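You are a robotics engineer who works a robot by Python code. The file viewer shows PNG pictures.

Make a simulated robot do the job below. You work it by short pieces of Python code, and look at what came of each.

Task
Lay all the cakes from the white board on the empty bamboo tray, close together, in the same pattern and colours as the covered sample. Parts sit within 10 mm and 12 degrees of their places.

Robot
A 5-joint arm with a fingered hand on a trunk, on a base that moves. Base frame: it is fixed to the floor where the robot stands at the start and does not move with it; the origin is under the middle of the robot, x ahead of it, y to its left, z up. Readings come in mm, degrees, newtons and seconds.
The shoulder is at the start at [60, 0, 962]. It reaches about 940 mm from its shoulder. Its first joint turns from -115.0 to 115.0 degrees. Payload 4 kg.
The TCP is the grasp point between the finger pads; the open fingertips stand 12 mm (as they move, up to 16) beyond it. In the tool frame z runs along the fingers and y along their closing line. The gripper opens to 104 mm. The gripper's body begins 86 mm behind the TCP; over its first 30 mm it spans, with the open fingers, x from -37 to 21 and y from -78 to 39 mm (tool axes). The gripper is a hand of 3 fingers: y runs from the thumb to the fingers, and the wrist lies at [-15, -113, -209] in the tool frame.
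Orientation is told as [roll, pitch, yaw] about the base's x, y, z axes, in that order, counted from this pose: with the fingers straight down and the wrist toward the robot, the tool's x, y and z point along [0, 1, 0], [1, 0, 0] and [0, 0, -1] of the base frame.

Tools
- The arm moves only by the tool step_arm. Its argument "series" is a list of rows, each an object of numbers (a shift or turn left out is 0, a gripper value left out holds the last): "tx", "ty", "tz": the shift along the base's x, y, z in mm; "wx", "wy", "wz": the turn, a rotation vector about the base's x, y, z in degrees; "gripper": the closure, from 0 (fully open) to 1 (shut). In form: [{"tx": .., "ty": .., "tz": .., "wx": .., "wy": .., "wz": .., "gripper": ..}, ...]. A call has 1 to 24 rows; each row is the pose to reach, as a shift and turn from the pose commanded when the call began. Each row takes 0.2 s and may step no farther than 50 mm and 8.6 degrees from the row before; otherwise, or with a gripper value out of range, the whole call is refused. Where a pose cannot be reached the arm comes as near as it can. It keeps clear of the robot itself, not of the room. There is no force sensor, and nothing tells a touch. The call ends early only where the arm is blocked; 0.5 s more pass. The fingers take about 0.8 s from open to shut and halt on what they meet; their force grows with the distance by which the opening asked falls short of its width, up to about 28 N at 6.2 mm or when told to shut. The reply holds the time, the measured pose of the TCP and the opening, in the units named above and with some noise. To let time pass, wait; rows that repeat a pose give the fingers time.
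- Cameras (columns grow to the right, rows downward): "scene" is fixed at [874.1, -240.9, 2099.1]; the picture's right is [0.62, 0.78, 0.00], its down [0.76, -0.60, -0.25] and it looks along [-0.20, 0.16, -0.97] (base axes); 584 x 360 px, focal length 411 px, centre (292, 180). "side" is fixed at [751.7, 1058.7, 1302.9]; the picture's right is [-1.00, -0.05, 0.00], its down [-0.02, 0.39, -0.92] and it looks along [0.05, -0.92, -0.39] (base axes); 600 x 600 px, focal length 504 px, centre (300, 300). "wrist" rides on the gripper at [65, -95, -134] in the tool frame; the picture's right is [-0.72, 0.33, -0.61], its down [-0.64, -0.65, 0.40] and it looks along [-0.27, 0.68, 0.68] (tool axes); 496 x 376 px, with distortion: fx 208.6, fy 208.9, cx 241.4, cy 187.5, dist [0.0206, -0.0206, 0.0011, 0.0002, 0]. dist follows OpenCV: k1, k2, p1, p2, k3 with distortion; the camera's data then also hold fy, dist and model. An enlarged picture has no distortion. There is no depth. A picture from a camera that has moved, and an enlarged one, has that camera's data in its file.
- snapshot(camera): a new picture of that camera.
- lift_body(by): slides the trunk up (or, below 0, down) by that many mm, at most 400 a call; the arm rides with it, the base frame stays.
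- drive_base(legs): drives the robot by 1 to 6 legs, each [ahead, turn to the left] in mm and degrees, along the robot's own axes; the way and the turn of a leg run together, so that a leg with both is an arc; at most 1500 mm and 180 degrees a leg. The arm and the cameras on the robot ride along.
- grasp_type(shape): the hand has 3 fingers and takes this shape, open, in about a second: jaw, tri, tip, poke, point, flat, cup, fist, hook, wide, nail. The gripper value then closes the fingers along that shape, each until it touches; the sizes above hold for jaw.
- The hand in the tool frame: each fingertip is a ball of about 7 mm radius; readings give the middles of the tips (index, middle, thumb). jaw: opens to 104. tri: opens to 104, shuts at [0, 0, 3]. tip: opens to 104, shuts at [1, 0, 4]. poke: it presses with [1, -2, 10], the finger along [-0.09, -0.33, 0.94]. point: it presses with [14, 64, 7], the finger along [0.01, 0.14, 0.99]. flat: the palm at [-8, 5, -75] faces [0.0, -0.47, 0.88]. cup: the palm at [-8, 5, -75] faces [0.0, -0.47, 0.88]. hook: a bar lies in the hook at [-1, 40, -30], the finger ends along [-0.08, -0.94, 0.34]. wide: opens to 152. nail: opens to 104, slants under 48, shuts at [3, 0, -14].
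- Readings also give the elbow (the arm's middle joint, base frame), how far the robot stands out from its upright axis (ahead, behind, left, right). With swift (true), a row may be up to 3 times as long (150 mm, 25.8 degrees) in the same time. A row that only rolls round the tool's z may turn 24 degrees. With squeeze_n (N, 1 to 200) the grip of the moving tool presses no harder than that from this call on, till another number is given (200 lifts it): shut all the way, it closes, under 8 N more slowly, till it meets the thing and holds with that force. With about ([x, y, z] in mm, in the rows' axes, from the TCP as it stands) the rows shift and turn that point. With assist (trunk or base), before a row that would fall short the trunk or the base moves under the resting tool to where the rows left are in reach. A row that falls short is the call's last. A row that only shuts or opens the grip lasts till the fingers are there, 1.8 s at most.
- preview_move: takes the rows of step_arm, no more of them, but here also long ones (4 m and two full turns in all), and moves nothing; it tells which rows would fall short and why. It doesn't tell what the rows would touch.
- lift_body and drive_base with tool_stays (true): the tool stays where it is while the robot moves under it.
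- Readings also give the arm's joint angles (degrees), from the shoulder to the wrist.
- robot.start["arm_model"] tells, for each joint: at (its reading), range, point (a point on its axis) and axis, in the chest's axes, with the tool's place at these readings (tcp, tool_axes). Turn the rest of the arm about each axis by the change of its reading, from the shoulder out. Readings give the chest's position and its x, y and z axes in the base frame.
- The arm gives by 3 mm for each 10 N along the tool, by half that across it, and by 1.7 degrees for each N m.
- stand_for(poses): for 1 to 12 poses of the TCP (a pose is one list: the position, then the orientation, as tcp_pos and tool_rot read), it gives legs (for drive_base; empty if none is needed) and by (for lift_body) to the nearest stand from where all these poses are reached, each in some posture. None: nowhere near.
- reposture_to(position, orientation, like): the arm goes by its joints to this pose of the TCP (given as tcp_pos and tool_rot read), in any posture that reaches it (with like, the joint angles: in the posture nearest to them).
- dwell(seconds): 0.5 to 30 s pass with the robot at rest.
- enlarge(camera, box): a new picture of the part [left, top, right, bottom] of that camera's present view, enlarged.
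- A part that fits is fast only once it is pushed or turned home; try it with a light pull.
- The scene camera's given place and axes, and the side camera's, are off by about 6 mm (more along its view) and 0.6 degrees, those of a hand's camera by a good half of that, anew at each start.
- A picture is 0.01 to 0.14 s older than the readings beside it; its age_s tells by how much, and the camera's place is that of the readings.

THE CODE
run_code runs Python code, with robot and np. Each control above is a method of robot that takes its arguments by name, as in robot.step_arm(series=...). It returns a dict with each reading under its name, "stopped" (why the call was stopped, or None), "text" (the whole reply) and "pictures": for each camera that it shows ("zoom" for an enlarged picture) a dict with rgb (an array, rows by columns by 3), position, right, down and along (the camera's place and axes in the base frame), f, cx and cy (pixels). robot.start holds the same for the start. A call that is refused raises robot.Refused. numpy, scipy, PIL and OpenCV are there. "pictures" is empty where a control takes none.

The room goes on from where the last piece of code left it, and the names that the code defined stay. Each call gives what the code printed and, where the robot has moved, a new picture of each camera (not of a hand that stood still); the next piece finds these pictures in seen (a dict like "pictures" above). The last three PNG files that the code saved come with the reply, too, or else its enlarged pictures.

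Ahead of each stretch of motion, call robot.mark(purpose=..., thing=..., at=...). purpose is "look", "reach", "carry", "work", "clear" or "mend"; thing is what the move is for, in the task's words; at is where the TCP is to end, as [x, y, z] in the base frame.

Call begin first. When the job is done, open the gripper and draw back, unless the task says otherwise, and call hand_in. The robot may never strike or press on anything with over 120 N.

Request:
begin()

```text
The code runs in /workdir/runs/start0.
clock: 0.0
tcp_pos: [297.0, -577.1, 1020.0]
tool_rot: [-0.1, 0.0, -68.9]
grip_width: 103.7
shape: jaw
fingertips: [[5.3, 58.2, 2.6], [-11.0, 59.1, 4.0], [0.1, -59.8, 1.8]]
joint angles: [69.0, 20.8, 0.0, 81.2, 0.0, 41.0, -0.2]
elbow: [116.5, -145.3, 1265.8]
trunk travel left (down, up): [-475.0, 515.0]
robot x, y, heading: [-1.7, -0.3, -0.1]
stands out: [336.0, 286.0, 326.0, 655.0]
chest position: [0.2, -0.1, 961.0]
chest axes: [[1.0, 0.0, 0.0], [0.0, 1.0, 0.0001], [0.0, -0.0001, 1.0]]
at 0 s; pictures: scene, wrist, side
```

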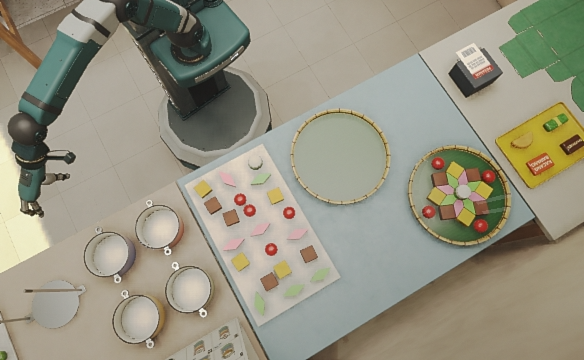

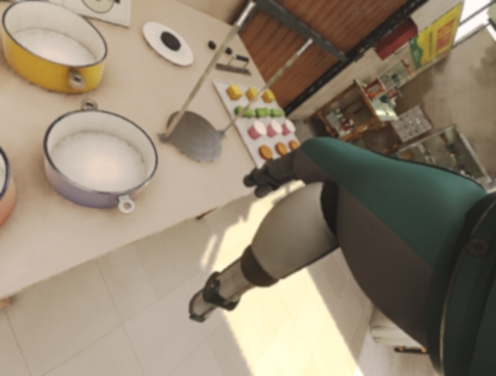

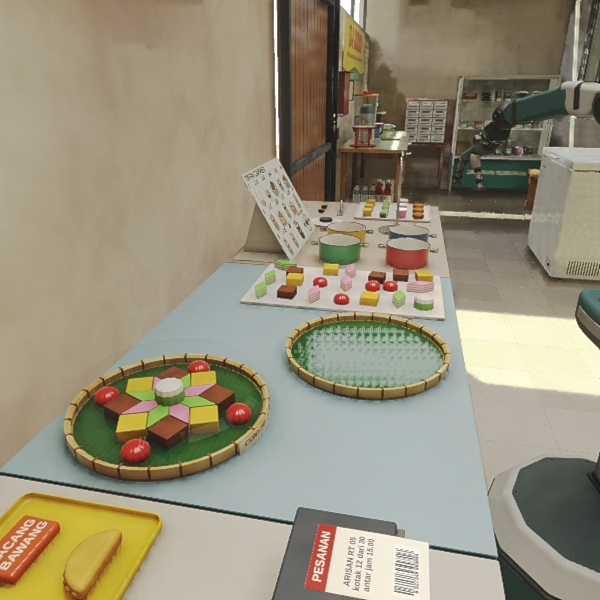

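```python
import numpy as np, cv2, json
from PIL import Image
print(robot.start.keys())
for k,v in robot.start.items():
    if k not in('pictures','text'): print(k,v)
for k,p in robot.start['pictures'].items():
    print(k,{a:b for a,b in p.items() if a!='rgb'})
Z={}
def zoom(cam,box,name):
    r=robot.enlarge(camera=cam,box=box)
    p=r['pictures']['zoom']; Z[name]=p
    print(name,p['rgb'].shape,{a:b for a,b in p.items() if a!='rgb'})
    Image.fromarray(p['rgb']).save(name+'.png')
    return p
zoom('scene',[400,135,520,255],'s_sample')
zoom('scene',[175,135,355,335],'s_board')
zoom('scene',[280,98,400,218],'s_tray')
```

```text
dict_keys(['stopped', 'text', 'clock', 'tcp_pos', 'tool_rot', 'grip_width', 'shape', 'fingertips', 'joint angles', 'elbow', 'trunk travel left (down, up)', 'robot x, y, heading', 'stands out', 'chest position', 'chest axes', 'pictures', 'arm_model'])
stopped None
clock 0.0
tcp_pos [297.0, -577.1, 1020.0]
tool_rot [-0.1, 0.0, -68.9]
grip_width 103.7
shape jaw
fingertips [[5.3, 58.2, 2.6], [-11.0, 59.1, 4.0], [0.1, -59.8, 1.8]]
joint angles [69.0, 20.8, 0.0, 81.2, 0.0, 41.0, -0.2]
elbow [116.5, -145.3, 1265.8]
trunk travel left (down, up) [-475.0, 515.0]
robot x, y, heading [-1.7, -0.3, -0.1]
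stands out [336.0, 286.0, 326.0, 655.0]
chest position [0.2, -0.1, 961.0]
chest axes [[1.0, 0.0, 0.0], [0.0, 1.0, 0.0001], [0.0, -0.0001, 1.0]]
arm_model {'at': [69.03, 20.78, 0.0, 81.25, 0.0, 40.97, -0.22], 'range': [[-112.0, 112.0], [-18.0, 155.0], [0.0, 0.0], [2.0, 147.0], [0.0, 0.0], [-115.0, 115.0], [-172.0, 172.0]], 'point': [[60.0, 0.1, -99.9], [60.0, 0.1, 0.1], [72.9, -33.7, 95.3], [115.6, -145.0, 304.1], [158.1, -255.9, 317.0], [242.5, -476.1, 266.8], [257.6, -515.4, 210.9]], 'axis': [[0.0, -0.0001, -1.0], [0.9338, 0.3579, 0.0], [0.0, 0.0, 0.0], [0.9338, 0.3579, 0.0], [0.0, 0.0, 0.0], [0.9338, 0.3579, 0.0], [0.2154, -0.5621, -0.7985]], 'slides': [False, False, False, False, False, False, False], 'tcp': [297.1, -576.7, 57.6], 'tool_axes': [[0.9326, 0.3608, -0.0024], [0.3608, -0.9326, 0.0002], [-0.0021, -0.001, -1.0]]}
scene {'position': array([ 874.1, -240.9, 2099.1]), 'right': array([0.6211, 0.7837, 0.    ]), 'down': array([ 0.7578, -0.6006, -0.2549]), 'along': array([-0.1998,  0.1583, -0.967 ]), 'f': 411.0, 'cx': 292.0, 'cy': 180.0, 'age_s': 0.096}
wrist {'position': array([ 323.6, -464.8, 1153.1]), 'right': array([-0.5511, -0.5634,  0.6156]), 'down': array([-0.8345,  0.3759, -0.403 ]), 'along': array([-0.0044, -0.7357, -0.6772]), 'f': 208.6, 'cx': 241.4, 'cy': 187.5, 'fy': 208.9, 'dist': array([ 0.0206, -0.0206,  0.0011,  0.0002,  0.    ]), 'model': 'radial', 'age_s': 0.094}
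side {'position': array([ 751.7, 1058.7, 1302.9]), 'right': array([-0.9985, -0.054 ,  0.    ]), 'down': array([-0.0211,  0.391 , -0.9202]), 'along': array([ 0.0496, -0.9188, -0.3915]), 'f': 504.2, 'cx': 300.0, 'cy': 300.0, 'age_s': 0.087}
s_sample (360, 584, 3) {'position': array([ 874.1, -240.9, 2099.1]), 'right': array([0.6211, 0.7837, 0.    ]), 'down': array([ 0.7578, -0.6006, -0.2549]), 'along': array([-0.1998,  0.1583, -0.967 ]), 'f': 1232.9, 'cx': -212.0, 'cy': 135.0, 'age_s': 0.096}
s_board (360, 584, 3) {'position': array([ 874.1, -240.9, 2099.1]), 'right': array([0.6211, 0.7837, 0.    ]), 'down': array([ 0.7578, -0.6006, -0.2549]), 'along': array([-0.1998,  0.1583, -0.967 ]), 'f': 739.8, 'cx': 340.6, 'cy': 81.0, 'age_s': 0.096}
s_tray (360, 584, 3) {'position': array([ 874.1, -240.9, 2099.1]), 'right': array([0.6211, 0.7837, 0.    ]), 'down': array([ 0.7578, -0.6006, -0.2549]), 'along': array([-0.1998,  0.1583, -0.967 ]), 'f': 1232.9, 'cx': 148.0, 'cy': 246.0, 'age_s': 0.096}
at 0 s; pictures: s_sample.png, s_board.png, s_tray.png
```

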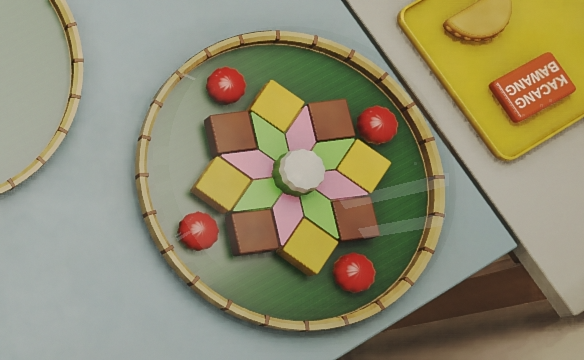

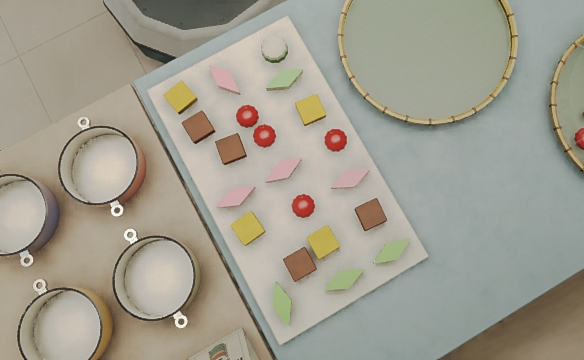

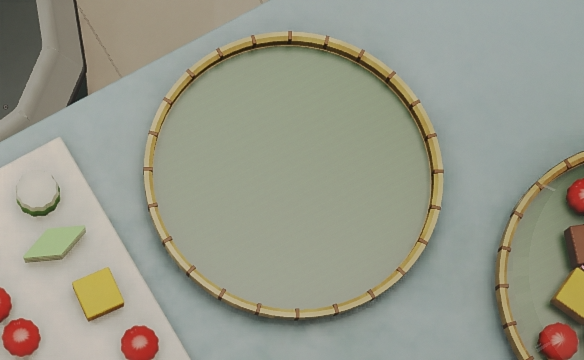

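```python
zoom('side',[60,330,280,490],'d_sample')
zoom('side',[235,235,455,335],'d_board')
zoom('side',[275,290,460,410],'d_tray')
```

```text
d_sample (600, 600, 3) {'position': array([ 751.7, 1058.7, 1302.9]), 'right': array([-0.9985, -0.054 ,  0.    ]), 'down': array([-0.0211,  0.391 , -0.9202]), 'along': array([ 0.0496, -0.9188, -0.3915]), 'f': 1375.0, 'cx': 654.5, 'cy': 0.0, 'age_s': 0.087}
d_board (600, 600, 3) {'position': array([ 751.7, 1058.7, 1302.9]), 'right': array([-0.9985, -0.054 ,  0.    ]), 'down': array([-0.0211,  0.391 , -0.9202]), 'along': array([ 0.0496, -0.9188, -0.3915]), 'f': 1375.0, 'cx': 177.3, 'cy': 340.9, 'age_s': 0.087}
d_tray (600, 600, 3) {'position': array([ 751.7, 1058.7, 1302.9]), 'right': array([-0.9985, -0.054 ,  0.    ]), 'down': array([-0.0211,  0.391 , -0.9202]), 'along': array([ 0.0496, -0.9188, -0.3915]), 'f': 1635.2, 'cx': 81.1, 'cy': 137.8, 'age_s': 0.087}
at 0 s; pictures: d_sample.png, d_board.png, d_tray.png
```

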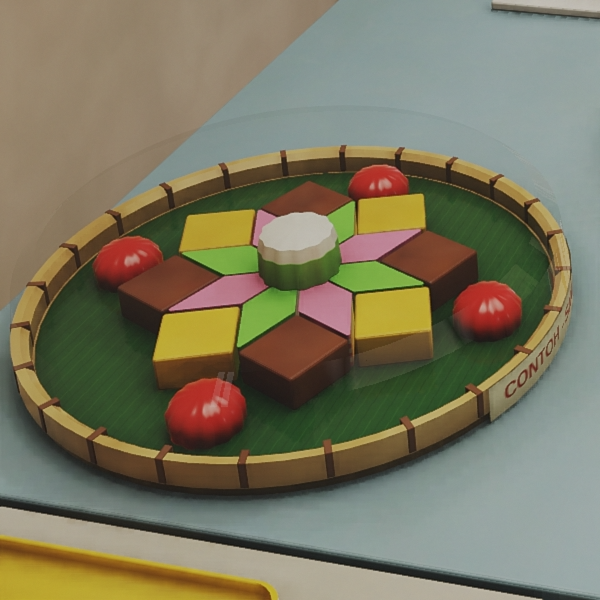

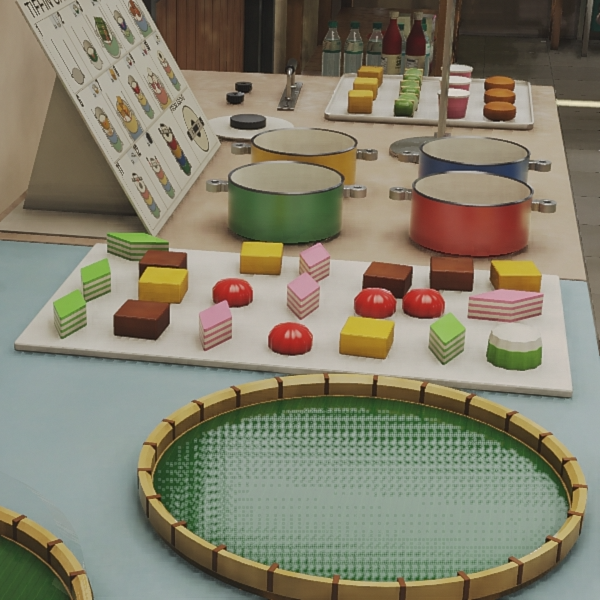

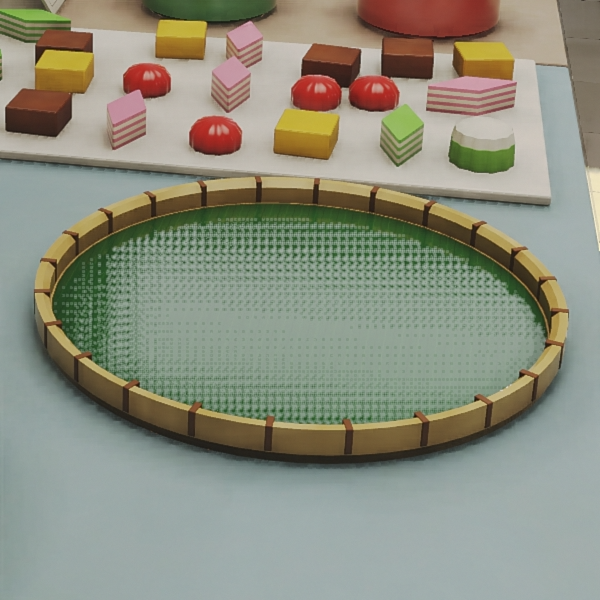

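```python
def up(name,s=2):
    Image.fromarray(Z[name]['rgb']).resize((Z[name]['rgb'].shape[1]*s,Z[name]['rgb'].shape[0]*s),Image.BICUBIC).save(name+'.png')
zoom('scene',[412,155,510,235],'s_sample2');up('s_sample2')
zoom('side',[110,355,230,455],'d_sample2');up('d_sample2')
```

```text
s_sample2 (360, 584, 3) {'position': array([ 874.1, -240.9, 2099.1]), 'right': array([0.6211, 0.7837, 0.    ]), 'down': array([ 0.7578, -0.6006, -0.2549]), 'along': array([-0.1998,  0.1583, -0.967 ]), 'f': 1849.4, 'cx': -468.5, 'cy': 112.5, 'age_s': 0.096}
d_sample2 (600, 600, 3) {'position': array([ 751.7, 1058.7, 1302.9]), 'right': array([-0.9985, -0.054 ,  0.    ]), 'down': array([-0.0211,  0.391 , -0.9202]), 'along': array([ 0.0496, -0.9188, -0.3915]), 'f': 2520.9, 'cx': 950.0, 'cy': -225.0, 'age_s': 0.087}
at 0 s; pictures: s_sample2.png, d_sample2.png
```

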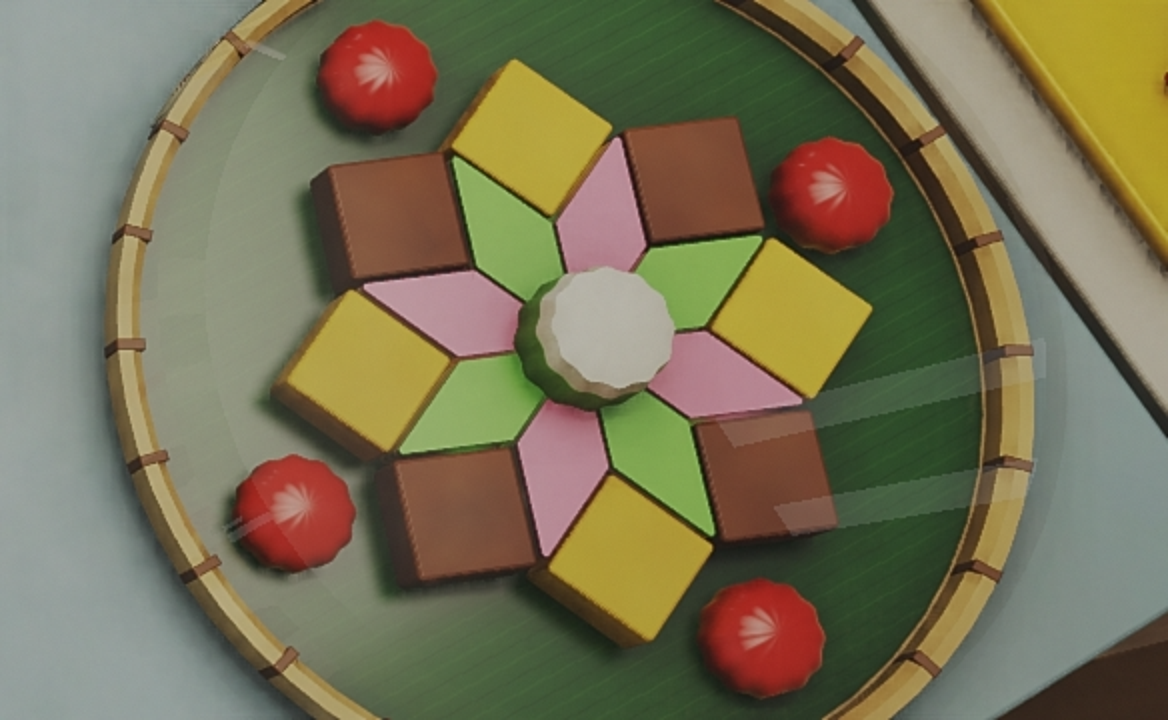

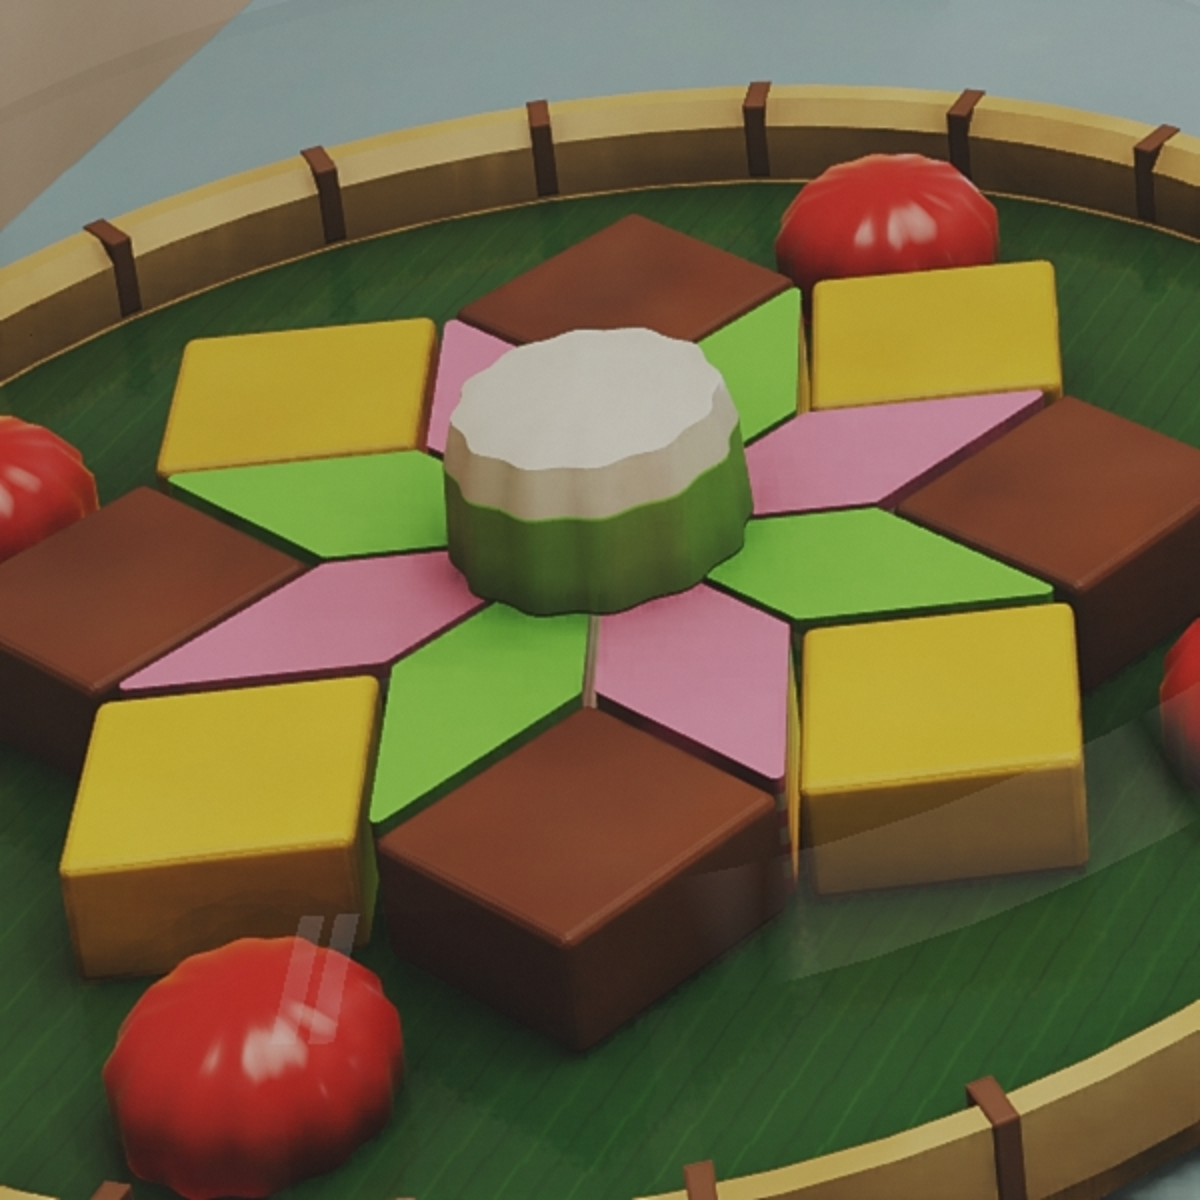

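```python
zoom('scene',[190,145,310,225],'s_b1');up('s_b1')
zoom('scene',[205,205,335,275],'s_b2');up('s_b2')
zoom('scene',[225,250,345,330],'s_b3');up('s_b3')
```

```text
s_b1 (360, 584, 3) {'position': array([ 874.1, -240.9, 2099.1]), 'right': array([0.6211, 0.7837, 0.    ]), 'down': array([ 0.7578, -0.6006, -0.2549]), 'along': array([-0.1998,  0.1583, -0.967 ]), 'f': 1849.4, 'cx': 481.0, 'cy': 157.5, 'age_s': 0.096}
s_b2 (360, 584, 3) {'position': array([ 874.1, -240.9, 2099.1]), 'right': array([0.6211, 0.7837, 0.    ]), 'down': array([ 0.7578, -0.6006, -0.2549]), 'along': array([-0.1998,  0.1583, -0.967 ]), 'f': 1846.3, 'cx': 390.8, 'cy': -89.5, 'age_s': 0.096}
s_b3 (360, 584, 3) {'position': array([ 874.1, -240.9, 2099.1]), 'right': array([0.6211, 0.7837, 0.    ]), 'down': array([ 0.7578, -0.6006, -0.2549]), 'along': array([-0.1998,  0.1583, -0.967 ]), 'f': 1849.4, 'cx': 323.5, 'cy': -315.0, 'age_s': 0.096}
at 0 s; pictures: s_b1.png, s_b2.png, s_b3.png
```

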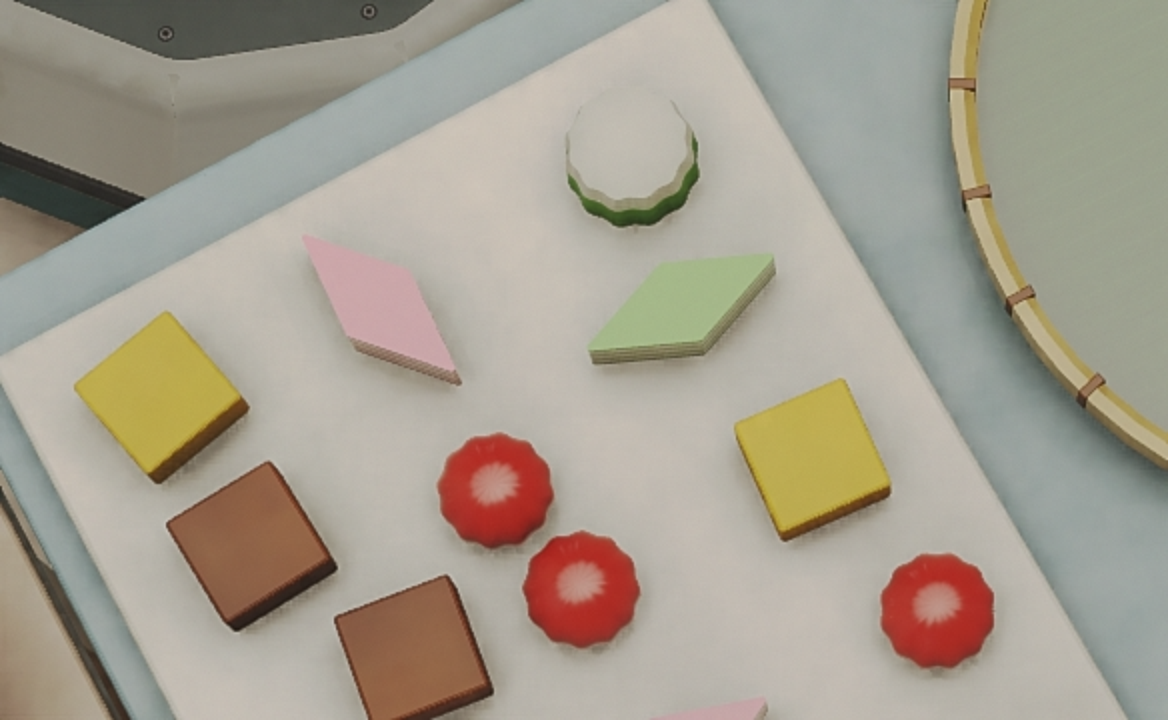

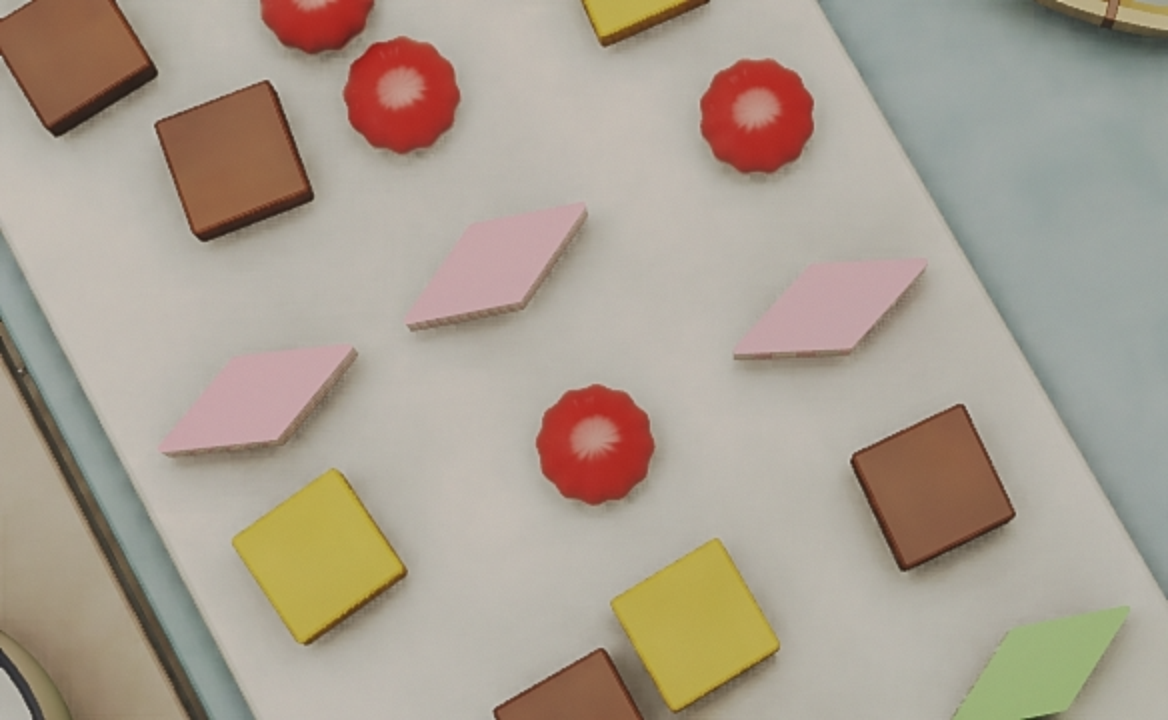

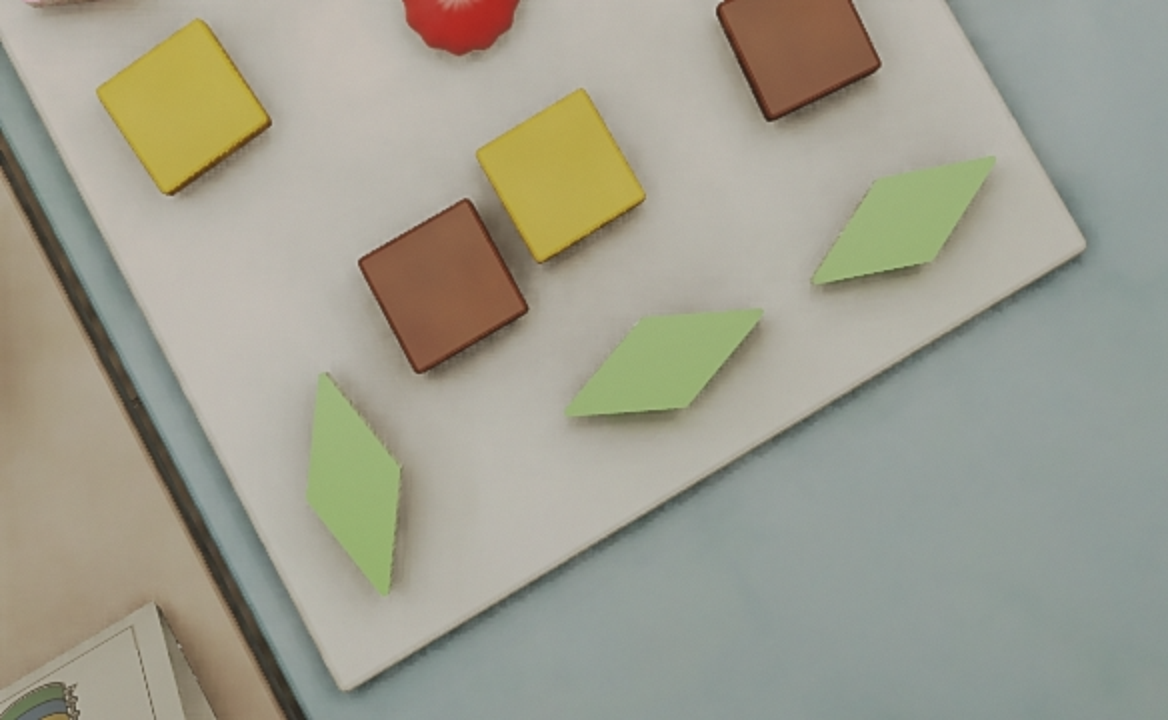

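```python
zoom('side',[240,235,350,335],'d_b1');up('d_b1')
zoom('side',[345,235,455,335],'d_b2');up('d_b2')
```

```text
d_b1 (600, 600, 3) {'position': array([ 751.7, 1058.7, 1302.9]), 'right': array([-0.9985, -0.054 ,  0.    ]), 'down': array([-0.0211,  0.391 , -0.9202]), 'along': array([ 0.0496, -0.9188, -0.3915]), 'f': 2750.1, 'cx': 327.3, 'cy': 381.8, 'age_s': 0.087}
d_b2 (600, 600, 3) {'position': array([ 751.7, 1058.7, 1302.9]), 'right': array([-0.9985, -0.054 ,  0.    ]), 'down': array([-0.0211,  0.391 , -0.9202]), 'along': array([ 0.0496, -0.9188, -0.3915]), 'f': 2750.1, 'cx': -245.5, 'cy': 381.8, 'age_s': 0.087}
at 0 s; pictures: d_b1.png, d_b2.png
```

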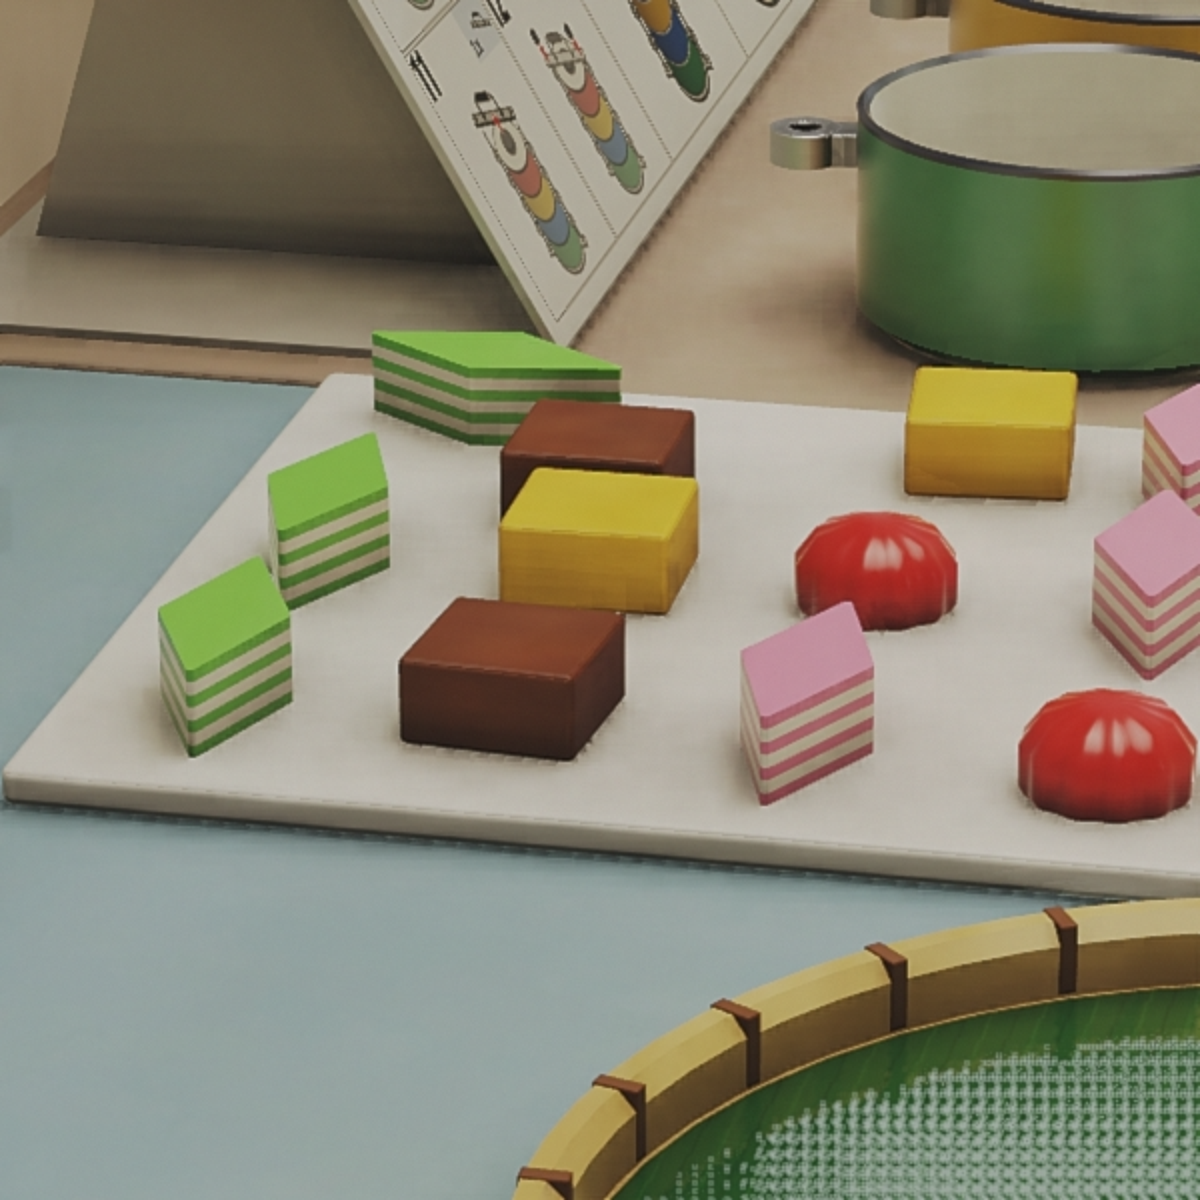

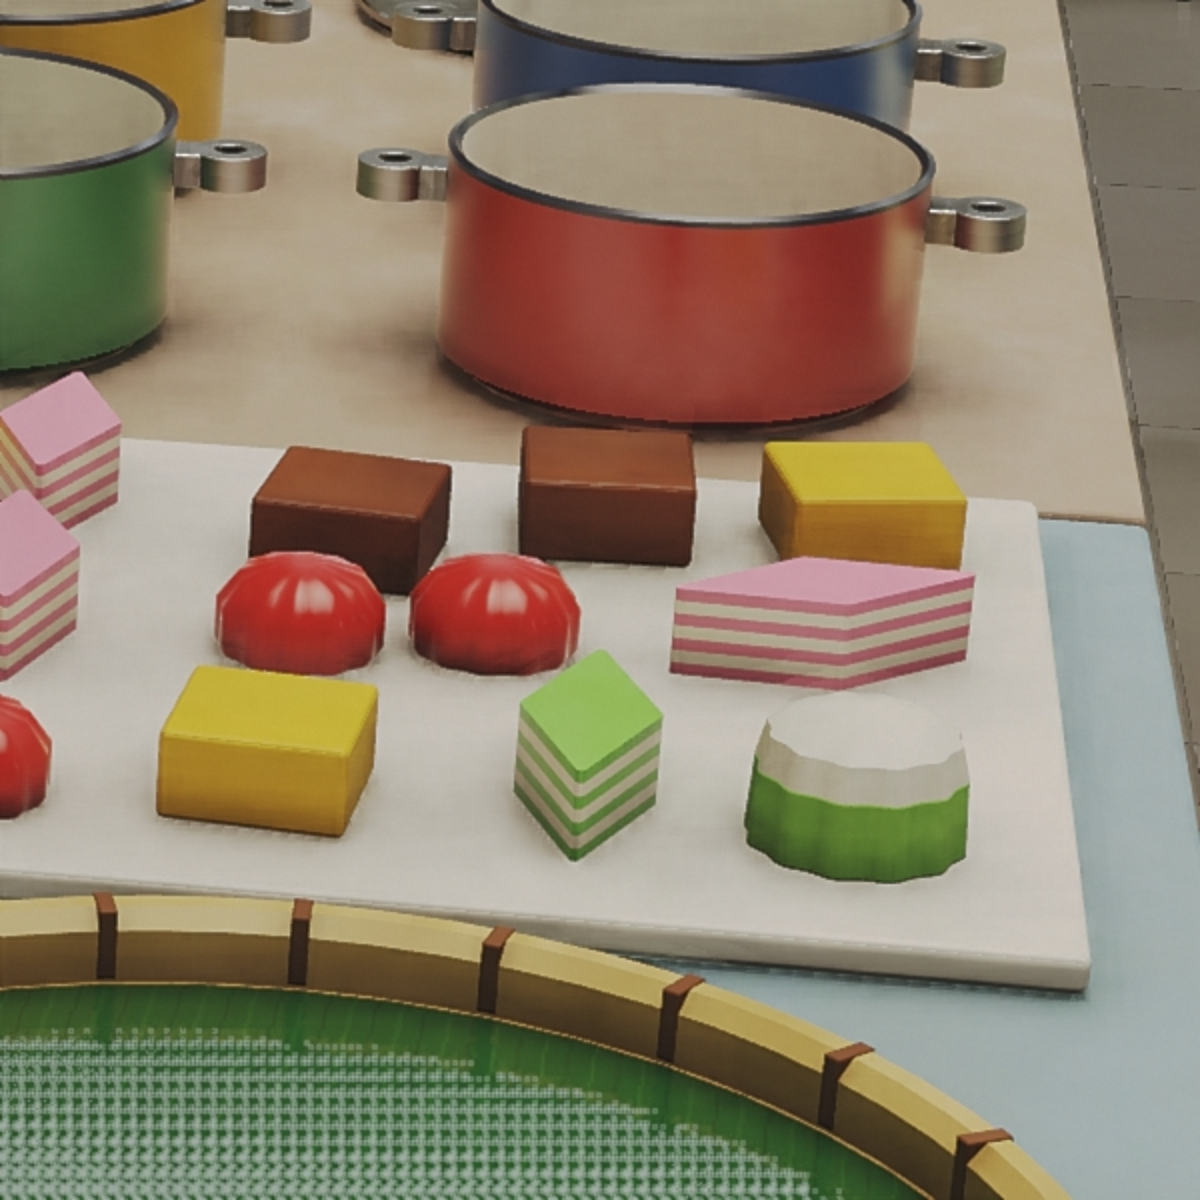

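```python
def ray(p,u,v,s=1):
    u=u/s;v=v/s
    d=p['along']+p['right']*(u-p['cx'])/p['f']+p['down']*(v-p['cy'])/p.get('fy',p['f'])
    return np.array(p['position'],float),d/np.linalg.norm(d)
def tri(rs):
    A=np.zeros((3,3));b=np.zeros(3)
    for o,d in rs:
        M=np.eye(3)-np.outer(d,d);A+=M;b+=M@o
    x=np.linalg.solve(A,b)
    return x,[float(np.linalg.norm(np.cross(x-o,d))) for o,d in rs]
def onz(r,z):
    o,d=r;return o+d*(z-o[2])/d[2]
corr=[
('P1a','s_b1',(304,236),'d_b2',(974,574)),
('P1b','s_b1',(459,372),'d_b2',(675,589)),
('P1c','s_b1',(407,266),'d_b2',(849,604)),
('P1d','s_b1',(354,337),'d_b2',(806,557)),
('G1a','s_b1',(773,255),'d_b2',(582,771)),
('G1b','s_b1',(590,349),'d_b2',(603,650)),
('G1c','s_b1',(661,264),'d_b2',(662,715)),
('G1d','s_b1',(703,341),'d_b2',(520,705)),
('P2a','s_b2',(926,259),'d_b1',(762,716)),
('P2b','s_b2',(734,354),'d_b1',(851,601)),
('P2c','s_b2',(811,264),'d_b1',(873,667)),
('P2d','s_b2',(850,349),'d_b1',(741,652)),
('G2a','s_b3',(995,157),'d_b1',(190,672)),
('G2b','s_b3',(812,283),'d_b1',(260,557)),
('G2c','s_b3',(876,180),'d_b1',(290,615)),
('G2d','s_b3',(932,260),'d_b1',(159,607)),
('G3a','s_b3',(762,309),'d_b1',(282,531)),
('G3b','s_b3',(566,415),'d_b1',(375,432)),
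('G4a','s_b3',(385,596),'d_b1',(373,331)),
('G4b','s_b3',(323,373),'d_b1',(620,369)),
('G4c','s_b3',(400,467),'d_b1',(470,368)),
('Bd1','s_b3',(1085,243),'d_b1',(3,772)),
('Bd2','s_b3',(343,690),'d_b1',(328,374)),
('Bd3','s_b1',(-2,358),'d_b2',(1036,502)),
('S1','s_sample2',(454,156),'d_sample2',(798,287)),
('S2','s_sample2',(619,137),'d_sample2',(1052,593)),
('S3','s_sample2',(762,236),'d_sample2',(783,781)),
]
for n,a,pa,b,pb in corr:
    x,e=tri([ray(Z[a],*pa,2),ray(Z[b],*pb,2)])
    print(n,x.round(1),np.round(e,1))
zoom('scene',[0,140,100,230],'s_hand');up('s_hand')
zoom('side',[430,110,530,210],'d_hand');up('d_hand')
```

```text
P1a [ 454.2 -200.1  827.7] [11.2 11.2]
P1b [ 528.1 -186.   827.2] [10.7 10.7]
P1c [ 487.  -177.8  828. ] [12.1 12.1]
P1d [ 494.3 -207.7  827.9] [10.1 10.1]
G1a [563.7 -72.7 827.1] [11.4 11.4]
G1b [ 550.4 -144.6  827.4] [10.9 10.9]
G1c [ 541.6 -106.1  827.3] [11.4 11.4]
G1d [ 573.1 -111.3  826.7] [11.2 11.2]
P2a [777.2 -90.1 827. ] [12.3 12.3]
P2b [ 760.1 -162.5  827. ] [10.7 10.7]
P2c [ 753.2 -122.4  826.5] [11.7 11.7]
P2d [ 784.2 -129.9  826.3] [11.5 11.5]
G2a [ 910.4 -109.4  825.9] [11.6 11.6]
G2b [ 903.6 -183.9  826.1] [11.1 11.1]
G2c [ 891.4 -145.8  826.3] [11.6 11.6]
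G2d [ 923.  -147.6  826.7] [11.4 11.4]
G3a [ 900.1 -202.3  826. ] [11.4 11.4]
G3b [ 885.4 -274.7  826.5] [10.5 10.5]
G4a [ 893.8 -356.3  826.4] [10.8 10.8]
G4b [ 825.1 -330.   826.2] [10.8 10.8]
G4c [ 864.8 -327.9  826.2] [11. 11.]
Bd1 [ 952.7 -101.   803.2] [12.3 12.3]
Bd2 [ 909.4 -387.2  803.1] [11.4 11.4]
Bd3 [ 415.  -312.4  805.5] [10.9 10.9]
S1 [932.9 361.2 871.6] [34.8 34.8]
S2 [924.5 411.3 848.5] [6.2 6.2]
S3 [973.3 432.8 828.4] [16.3 16.3]
s_hand (360, 584, 3) {'position': array([ 874.1, -240.9, 2099.1]), 'right': array([0.6211, 0.7837, 0.    ]), 'down': array([ 0.7578, -0.6006, -0.2549]), 'along': array([-0.1998,  0.1583, -0.967 ]), 'f': 1643.9, 'cx': 1168.0, 'cy': 160.0, 'age_s': 0.096}
d_hand (600, 600, 3) {'position': array([ 751.7, 1058.7, 1302.9]), 'right': array([-0.9985, -0.054 ,  0.    ]), 'down': array([-0.0211,  0.391 , -0.9202]), 'along': array([ 0.0496, -0.9188, -0.3915]), 'f': 3025.1, 'cx': -780.0, 'cy': 1140.0, 'age_s': 0.087}
at 0 s; pictures: s_hand.png, d_hand.png
```

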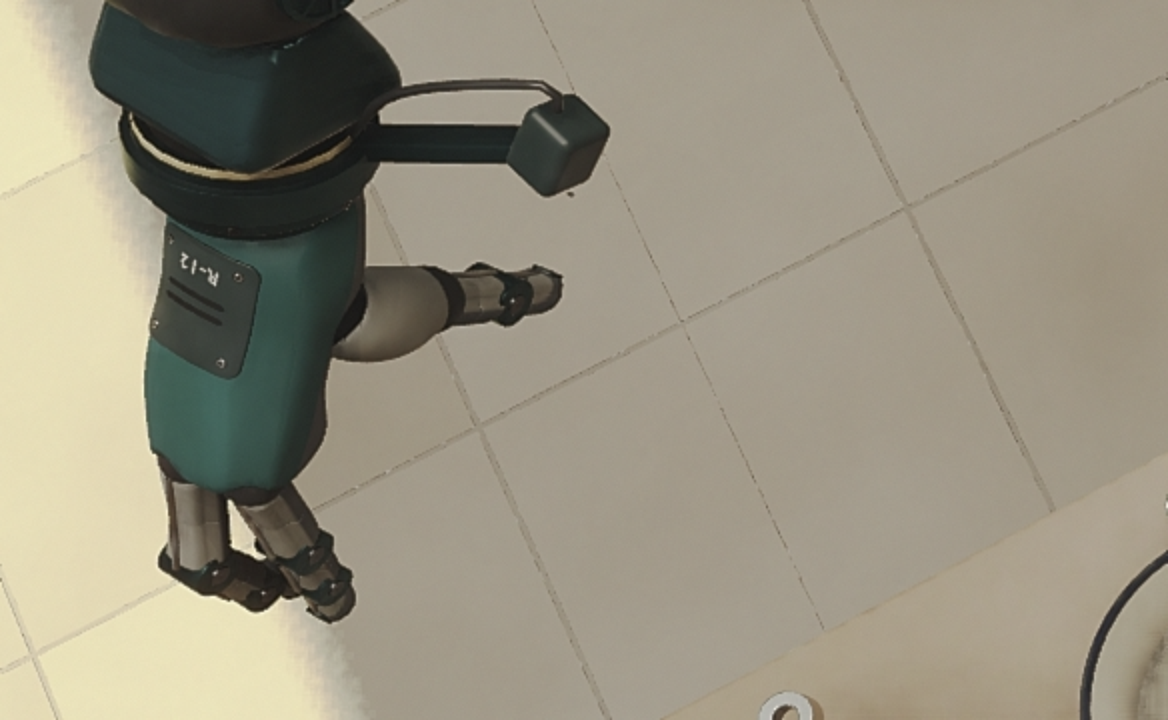

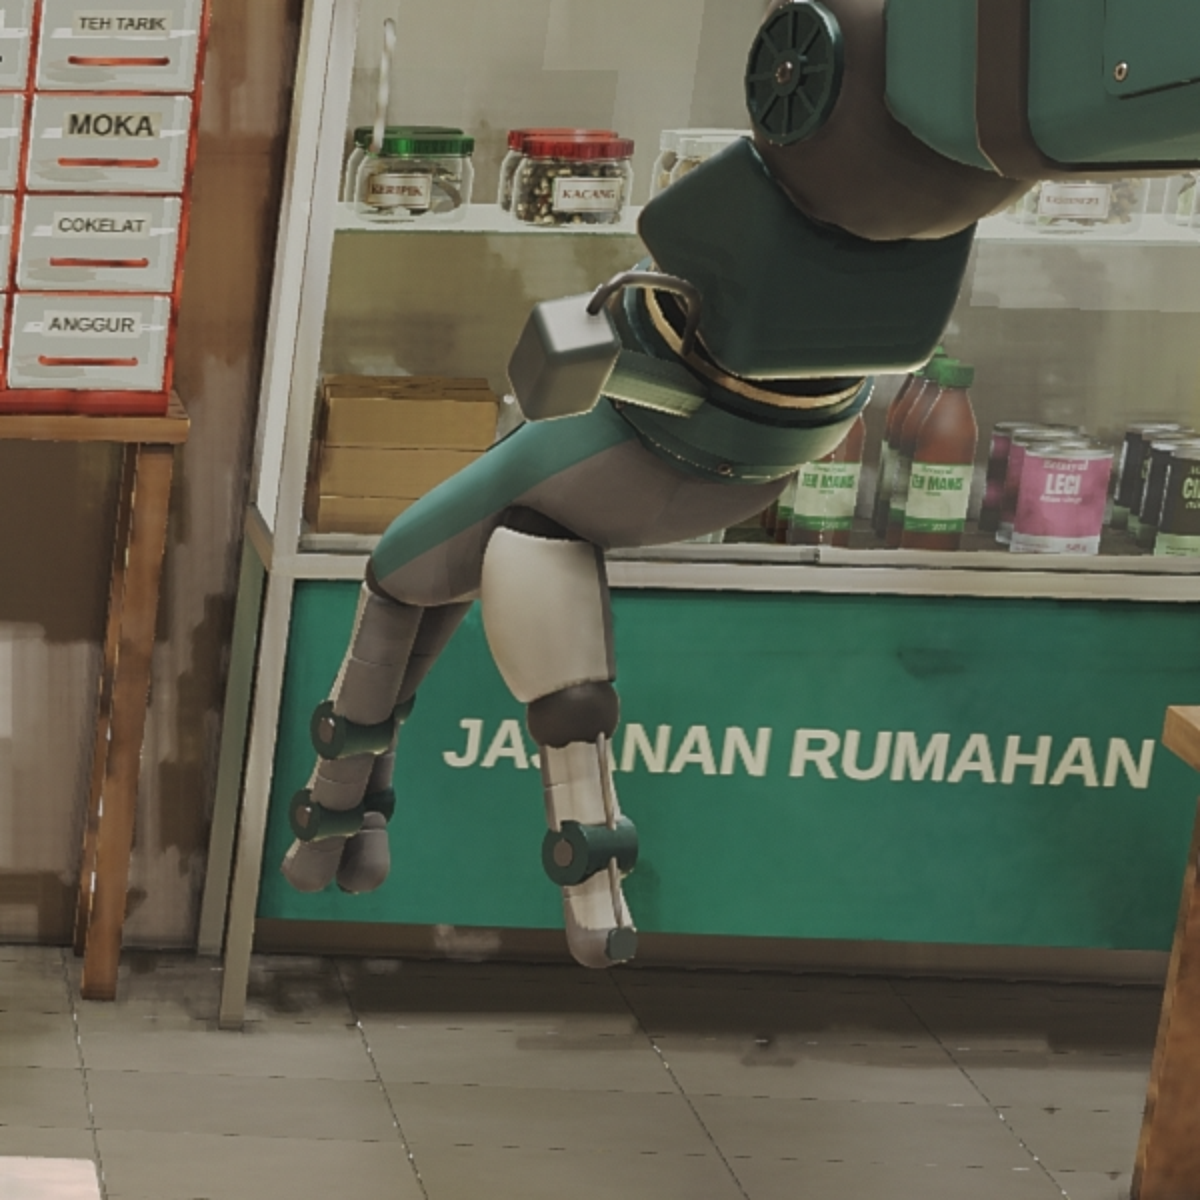

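```python
import time
from scipy.spatial.transform import Rotation as Rot
from scipy.optimize import least_squares
R0=np.array([[0,1,0],[1,0,0],[0,0,-1]],float).T
def Rtool(rpy): return Rot.from_euler('xyz',rpy,degrees=True).as_matrix()@R0
print(Rtool(robot.start['tool_rot']).T.round(3))
corr=[c for c in corr if c[0][0]!='S']+[
('S1','s_sample2',(454,156),'d_sample2',(1052,593)),
('S2','s_sample2',(619,137),'d_sample2',(783,781)),
('S3','s_sample2',(762,236),'d_sample2',(375,823)),
('S4','s_sample2',(801,402),'d_sample2',(121,686)),
('S5','s_sample2',(713,535),'d_sample2',(169,480)),
('S6','s_sample2',(545,556),'d_sample2',(450,321)),
('S7','s_sample2',(400,452),'d_sample2',(798,287)),
('S8','s_sample2',(363,287),'d_sample2',(1043,393)),
]
def camR(p):
    M=np.array([p['right'],p['down'],p['along']],float).T
    U,_,Vt=np.linalg.svd(M);return U@Vt
def ncoord(p,uv,s=1): return np.array([(uv[0]/s-p['cx'])/p['f'],(uv[1]/s-p['cy'])/p.get('fy',p['f'])])
NOM={k:(np.array(robot.start['pictures'][k]['position'],float),camR(robot.start['pictures'][k])) for k in('scene','side')}
def campose(k,d): return NOM[k][0]+d[:3], Rot.from_rotvec(np.radians(d[3:6])).as_matrix()@NOM[k][1]
def projn(c,X):
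    q=(np.atleast_2d(X)-c[0])@c[1];return q[:,:2]/q[:,2:]
st=robot.start
Rt=Rtool(st['tool_rot']);tips=np.array(st['tcp_pos'])+np.array(st['fingertips'])@Rt.T
anch=[('scene',ncoord(Z['s_hand'],uv,2),X) for uv,X in zip([(332,600),(258,592),(543,290)],tips)]+[('side',ncoord(Z['d_hand'],uv,2),X) for uv,X in zip([(308,865),(362,866),(598,935)],tips)]
X0=np.array([tri([ray(Z[a],*pa,2),ray(Z[b],*pb,2)])[0] for n,a,pa,b,pb in corr])
names=[c[0] for c in corr]
def res(v):
    cs={'scene':campose('scene',v[:6]),'side':campose('side',v[6:12])}
    X=v[14:].reshape(-1,3);r=[v[:3]/5,v[3:6]/0.45,v[6:9]/5,v[9:12]/0.45]
    for (n,a,pa,b,pb),x in zip(corr,X):
        r.append((projn(cs['scene'],x)[0]-ncoord(Z[a],pa,2))*1300/0.5)
        r.append((projn(cs['side'],x)[0]-ncoord(Z[b],pb,2))*1300/0.5)
        if n[0] in'PG': r.append([(x[2]-v[12])/0.2])
        if n[0]=='S': r.append([(x[2]-v[13])/0.2])
    for k,m,x in anch: r.append((projn(cs[k],x)[0]-m)*1400/2)
    return np.concatenate(r)
sol=least_squares(res,np.r_[np.zeros(12),827,825,X0.ravel()])
v=sol.x;print(v[:14].round(2),sol.cost)
print(res(v)[-12:].round(1))
CAM={'scene':campose('scene',v[:6]),'side':campose('side',v[6:12])}
for n,x in zip(names,v[14:].reshape(-1,3)):print(n,x.round(1))
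zoom('scene',[120,0,300,190],'s_base');up('s_base')
```

```text
[[ 0.933  0.36  -0.002]
 [ 0.36  -0.933  0.   ]
 [-0.002 -0.001 -1.   ]]
[-1.6900e+00  2.3100e+00 -2.8000e+00  4.3000e-01 -6.2000e-01 -5.6000e-01
 -3.8400e+00 -1.0600e+00  2.4600e+00 -6.0000e-02 -4.0000e-02 -2.5000e-01
  8.3441e+02  8.3327e+02] 48.68696634372824
[-2.4  0.8  5.1 -2.1 -2.8  1.2  0.3 -0.2 -0.2 -0.2  0.1  0.1]
P1a [ 459.8 -183.5  834.4]
P1b [ 533.  -170.5  834.4]
P1c [ 492.3 -161.9  834.5]
P1d [ 499.3 -191.6  834.5]
G1a [568.9 -58.5 834.4]
G1b [ 555.2 -129.8  834.4]
G1c [546.8 -91.4 834.4]
G1d [577.9 -96.9 834.3]
P2a [780.  -79.1 834.4]
P2b [ 762.7 -150.7  834.4]
P2c [ 756.1 -110.7  834.4]
P2d [ 786.8 -118.7  834.4]
G2a [ 912.  -100.3  834.4]
G2b [ 904.8 -174.1  834.4]
G2c [ 892.9 -136.1  834.4]
G2d [ 924.3 -138.5  834.5]
G3a [ 901.2 -192.2  834.4]
G3b [ 886.2 -263.9  834.4]
G4a [ 893.9 -344.7  834.4]
G4b [ 825.9 -317.6  834.4]
G4c [ 865.3 -316.2  834.4]
Bd1 [954.2 -92.5 811.7]
Bd2 [ 909.1 -375.2  811.7]
Bd3 [ 420.7 -294.1  812.6]
S1 [918.5 382.6 833.2]
S2 [949.7 433.5 833.3]
S3 [1008.   447.   833.4]
S4 [1059.1  414.8  833.3]
S5 [1072.9  357.3  833.2]
S6 [1041.5  306.1  833.3]
S7 [983.1 292.1 833.3]
S8 [932.4 323.8 833.2]
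s_base (360, 584, 3) {'position': array([ 874.1, -240.9, 2099.1]), 'right': array([0.6211, 0.7837, 0.    ]), 'down': array([ 0.7578, -0.6006, -0.2549]), 'along': array([-0.1998,  0.1583, -0.967 ]), 'f': 778.7, 'cx': 447.4, 'cy': 341.1, 'age_s': 0.096}
at 0 s; pictures: s_base.png
```

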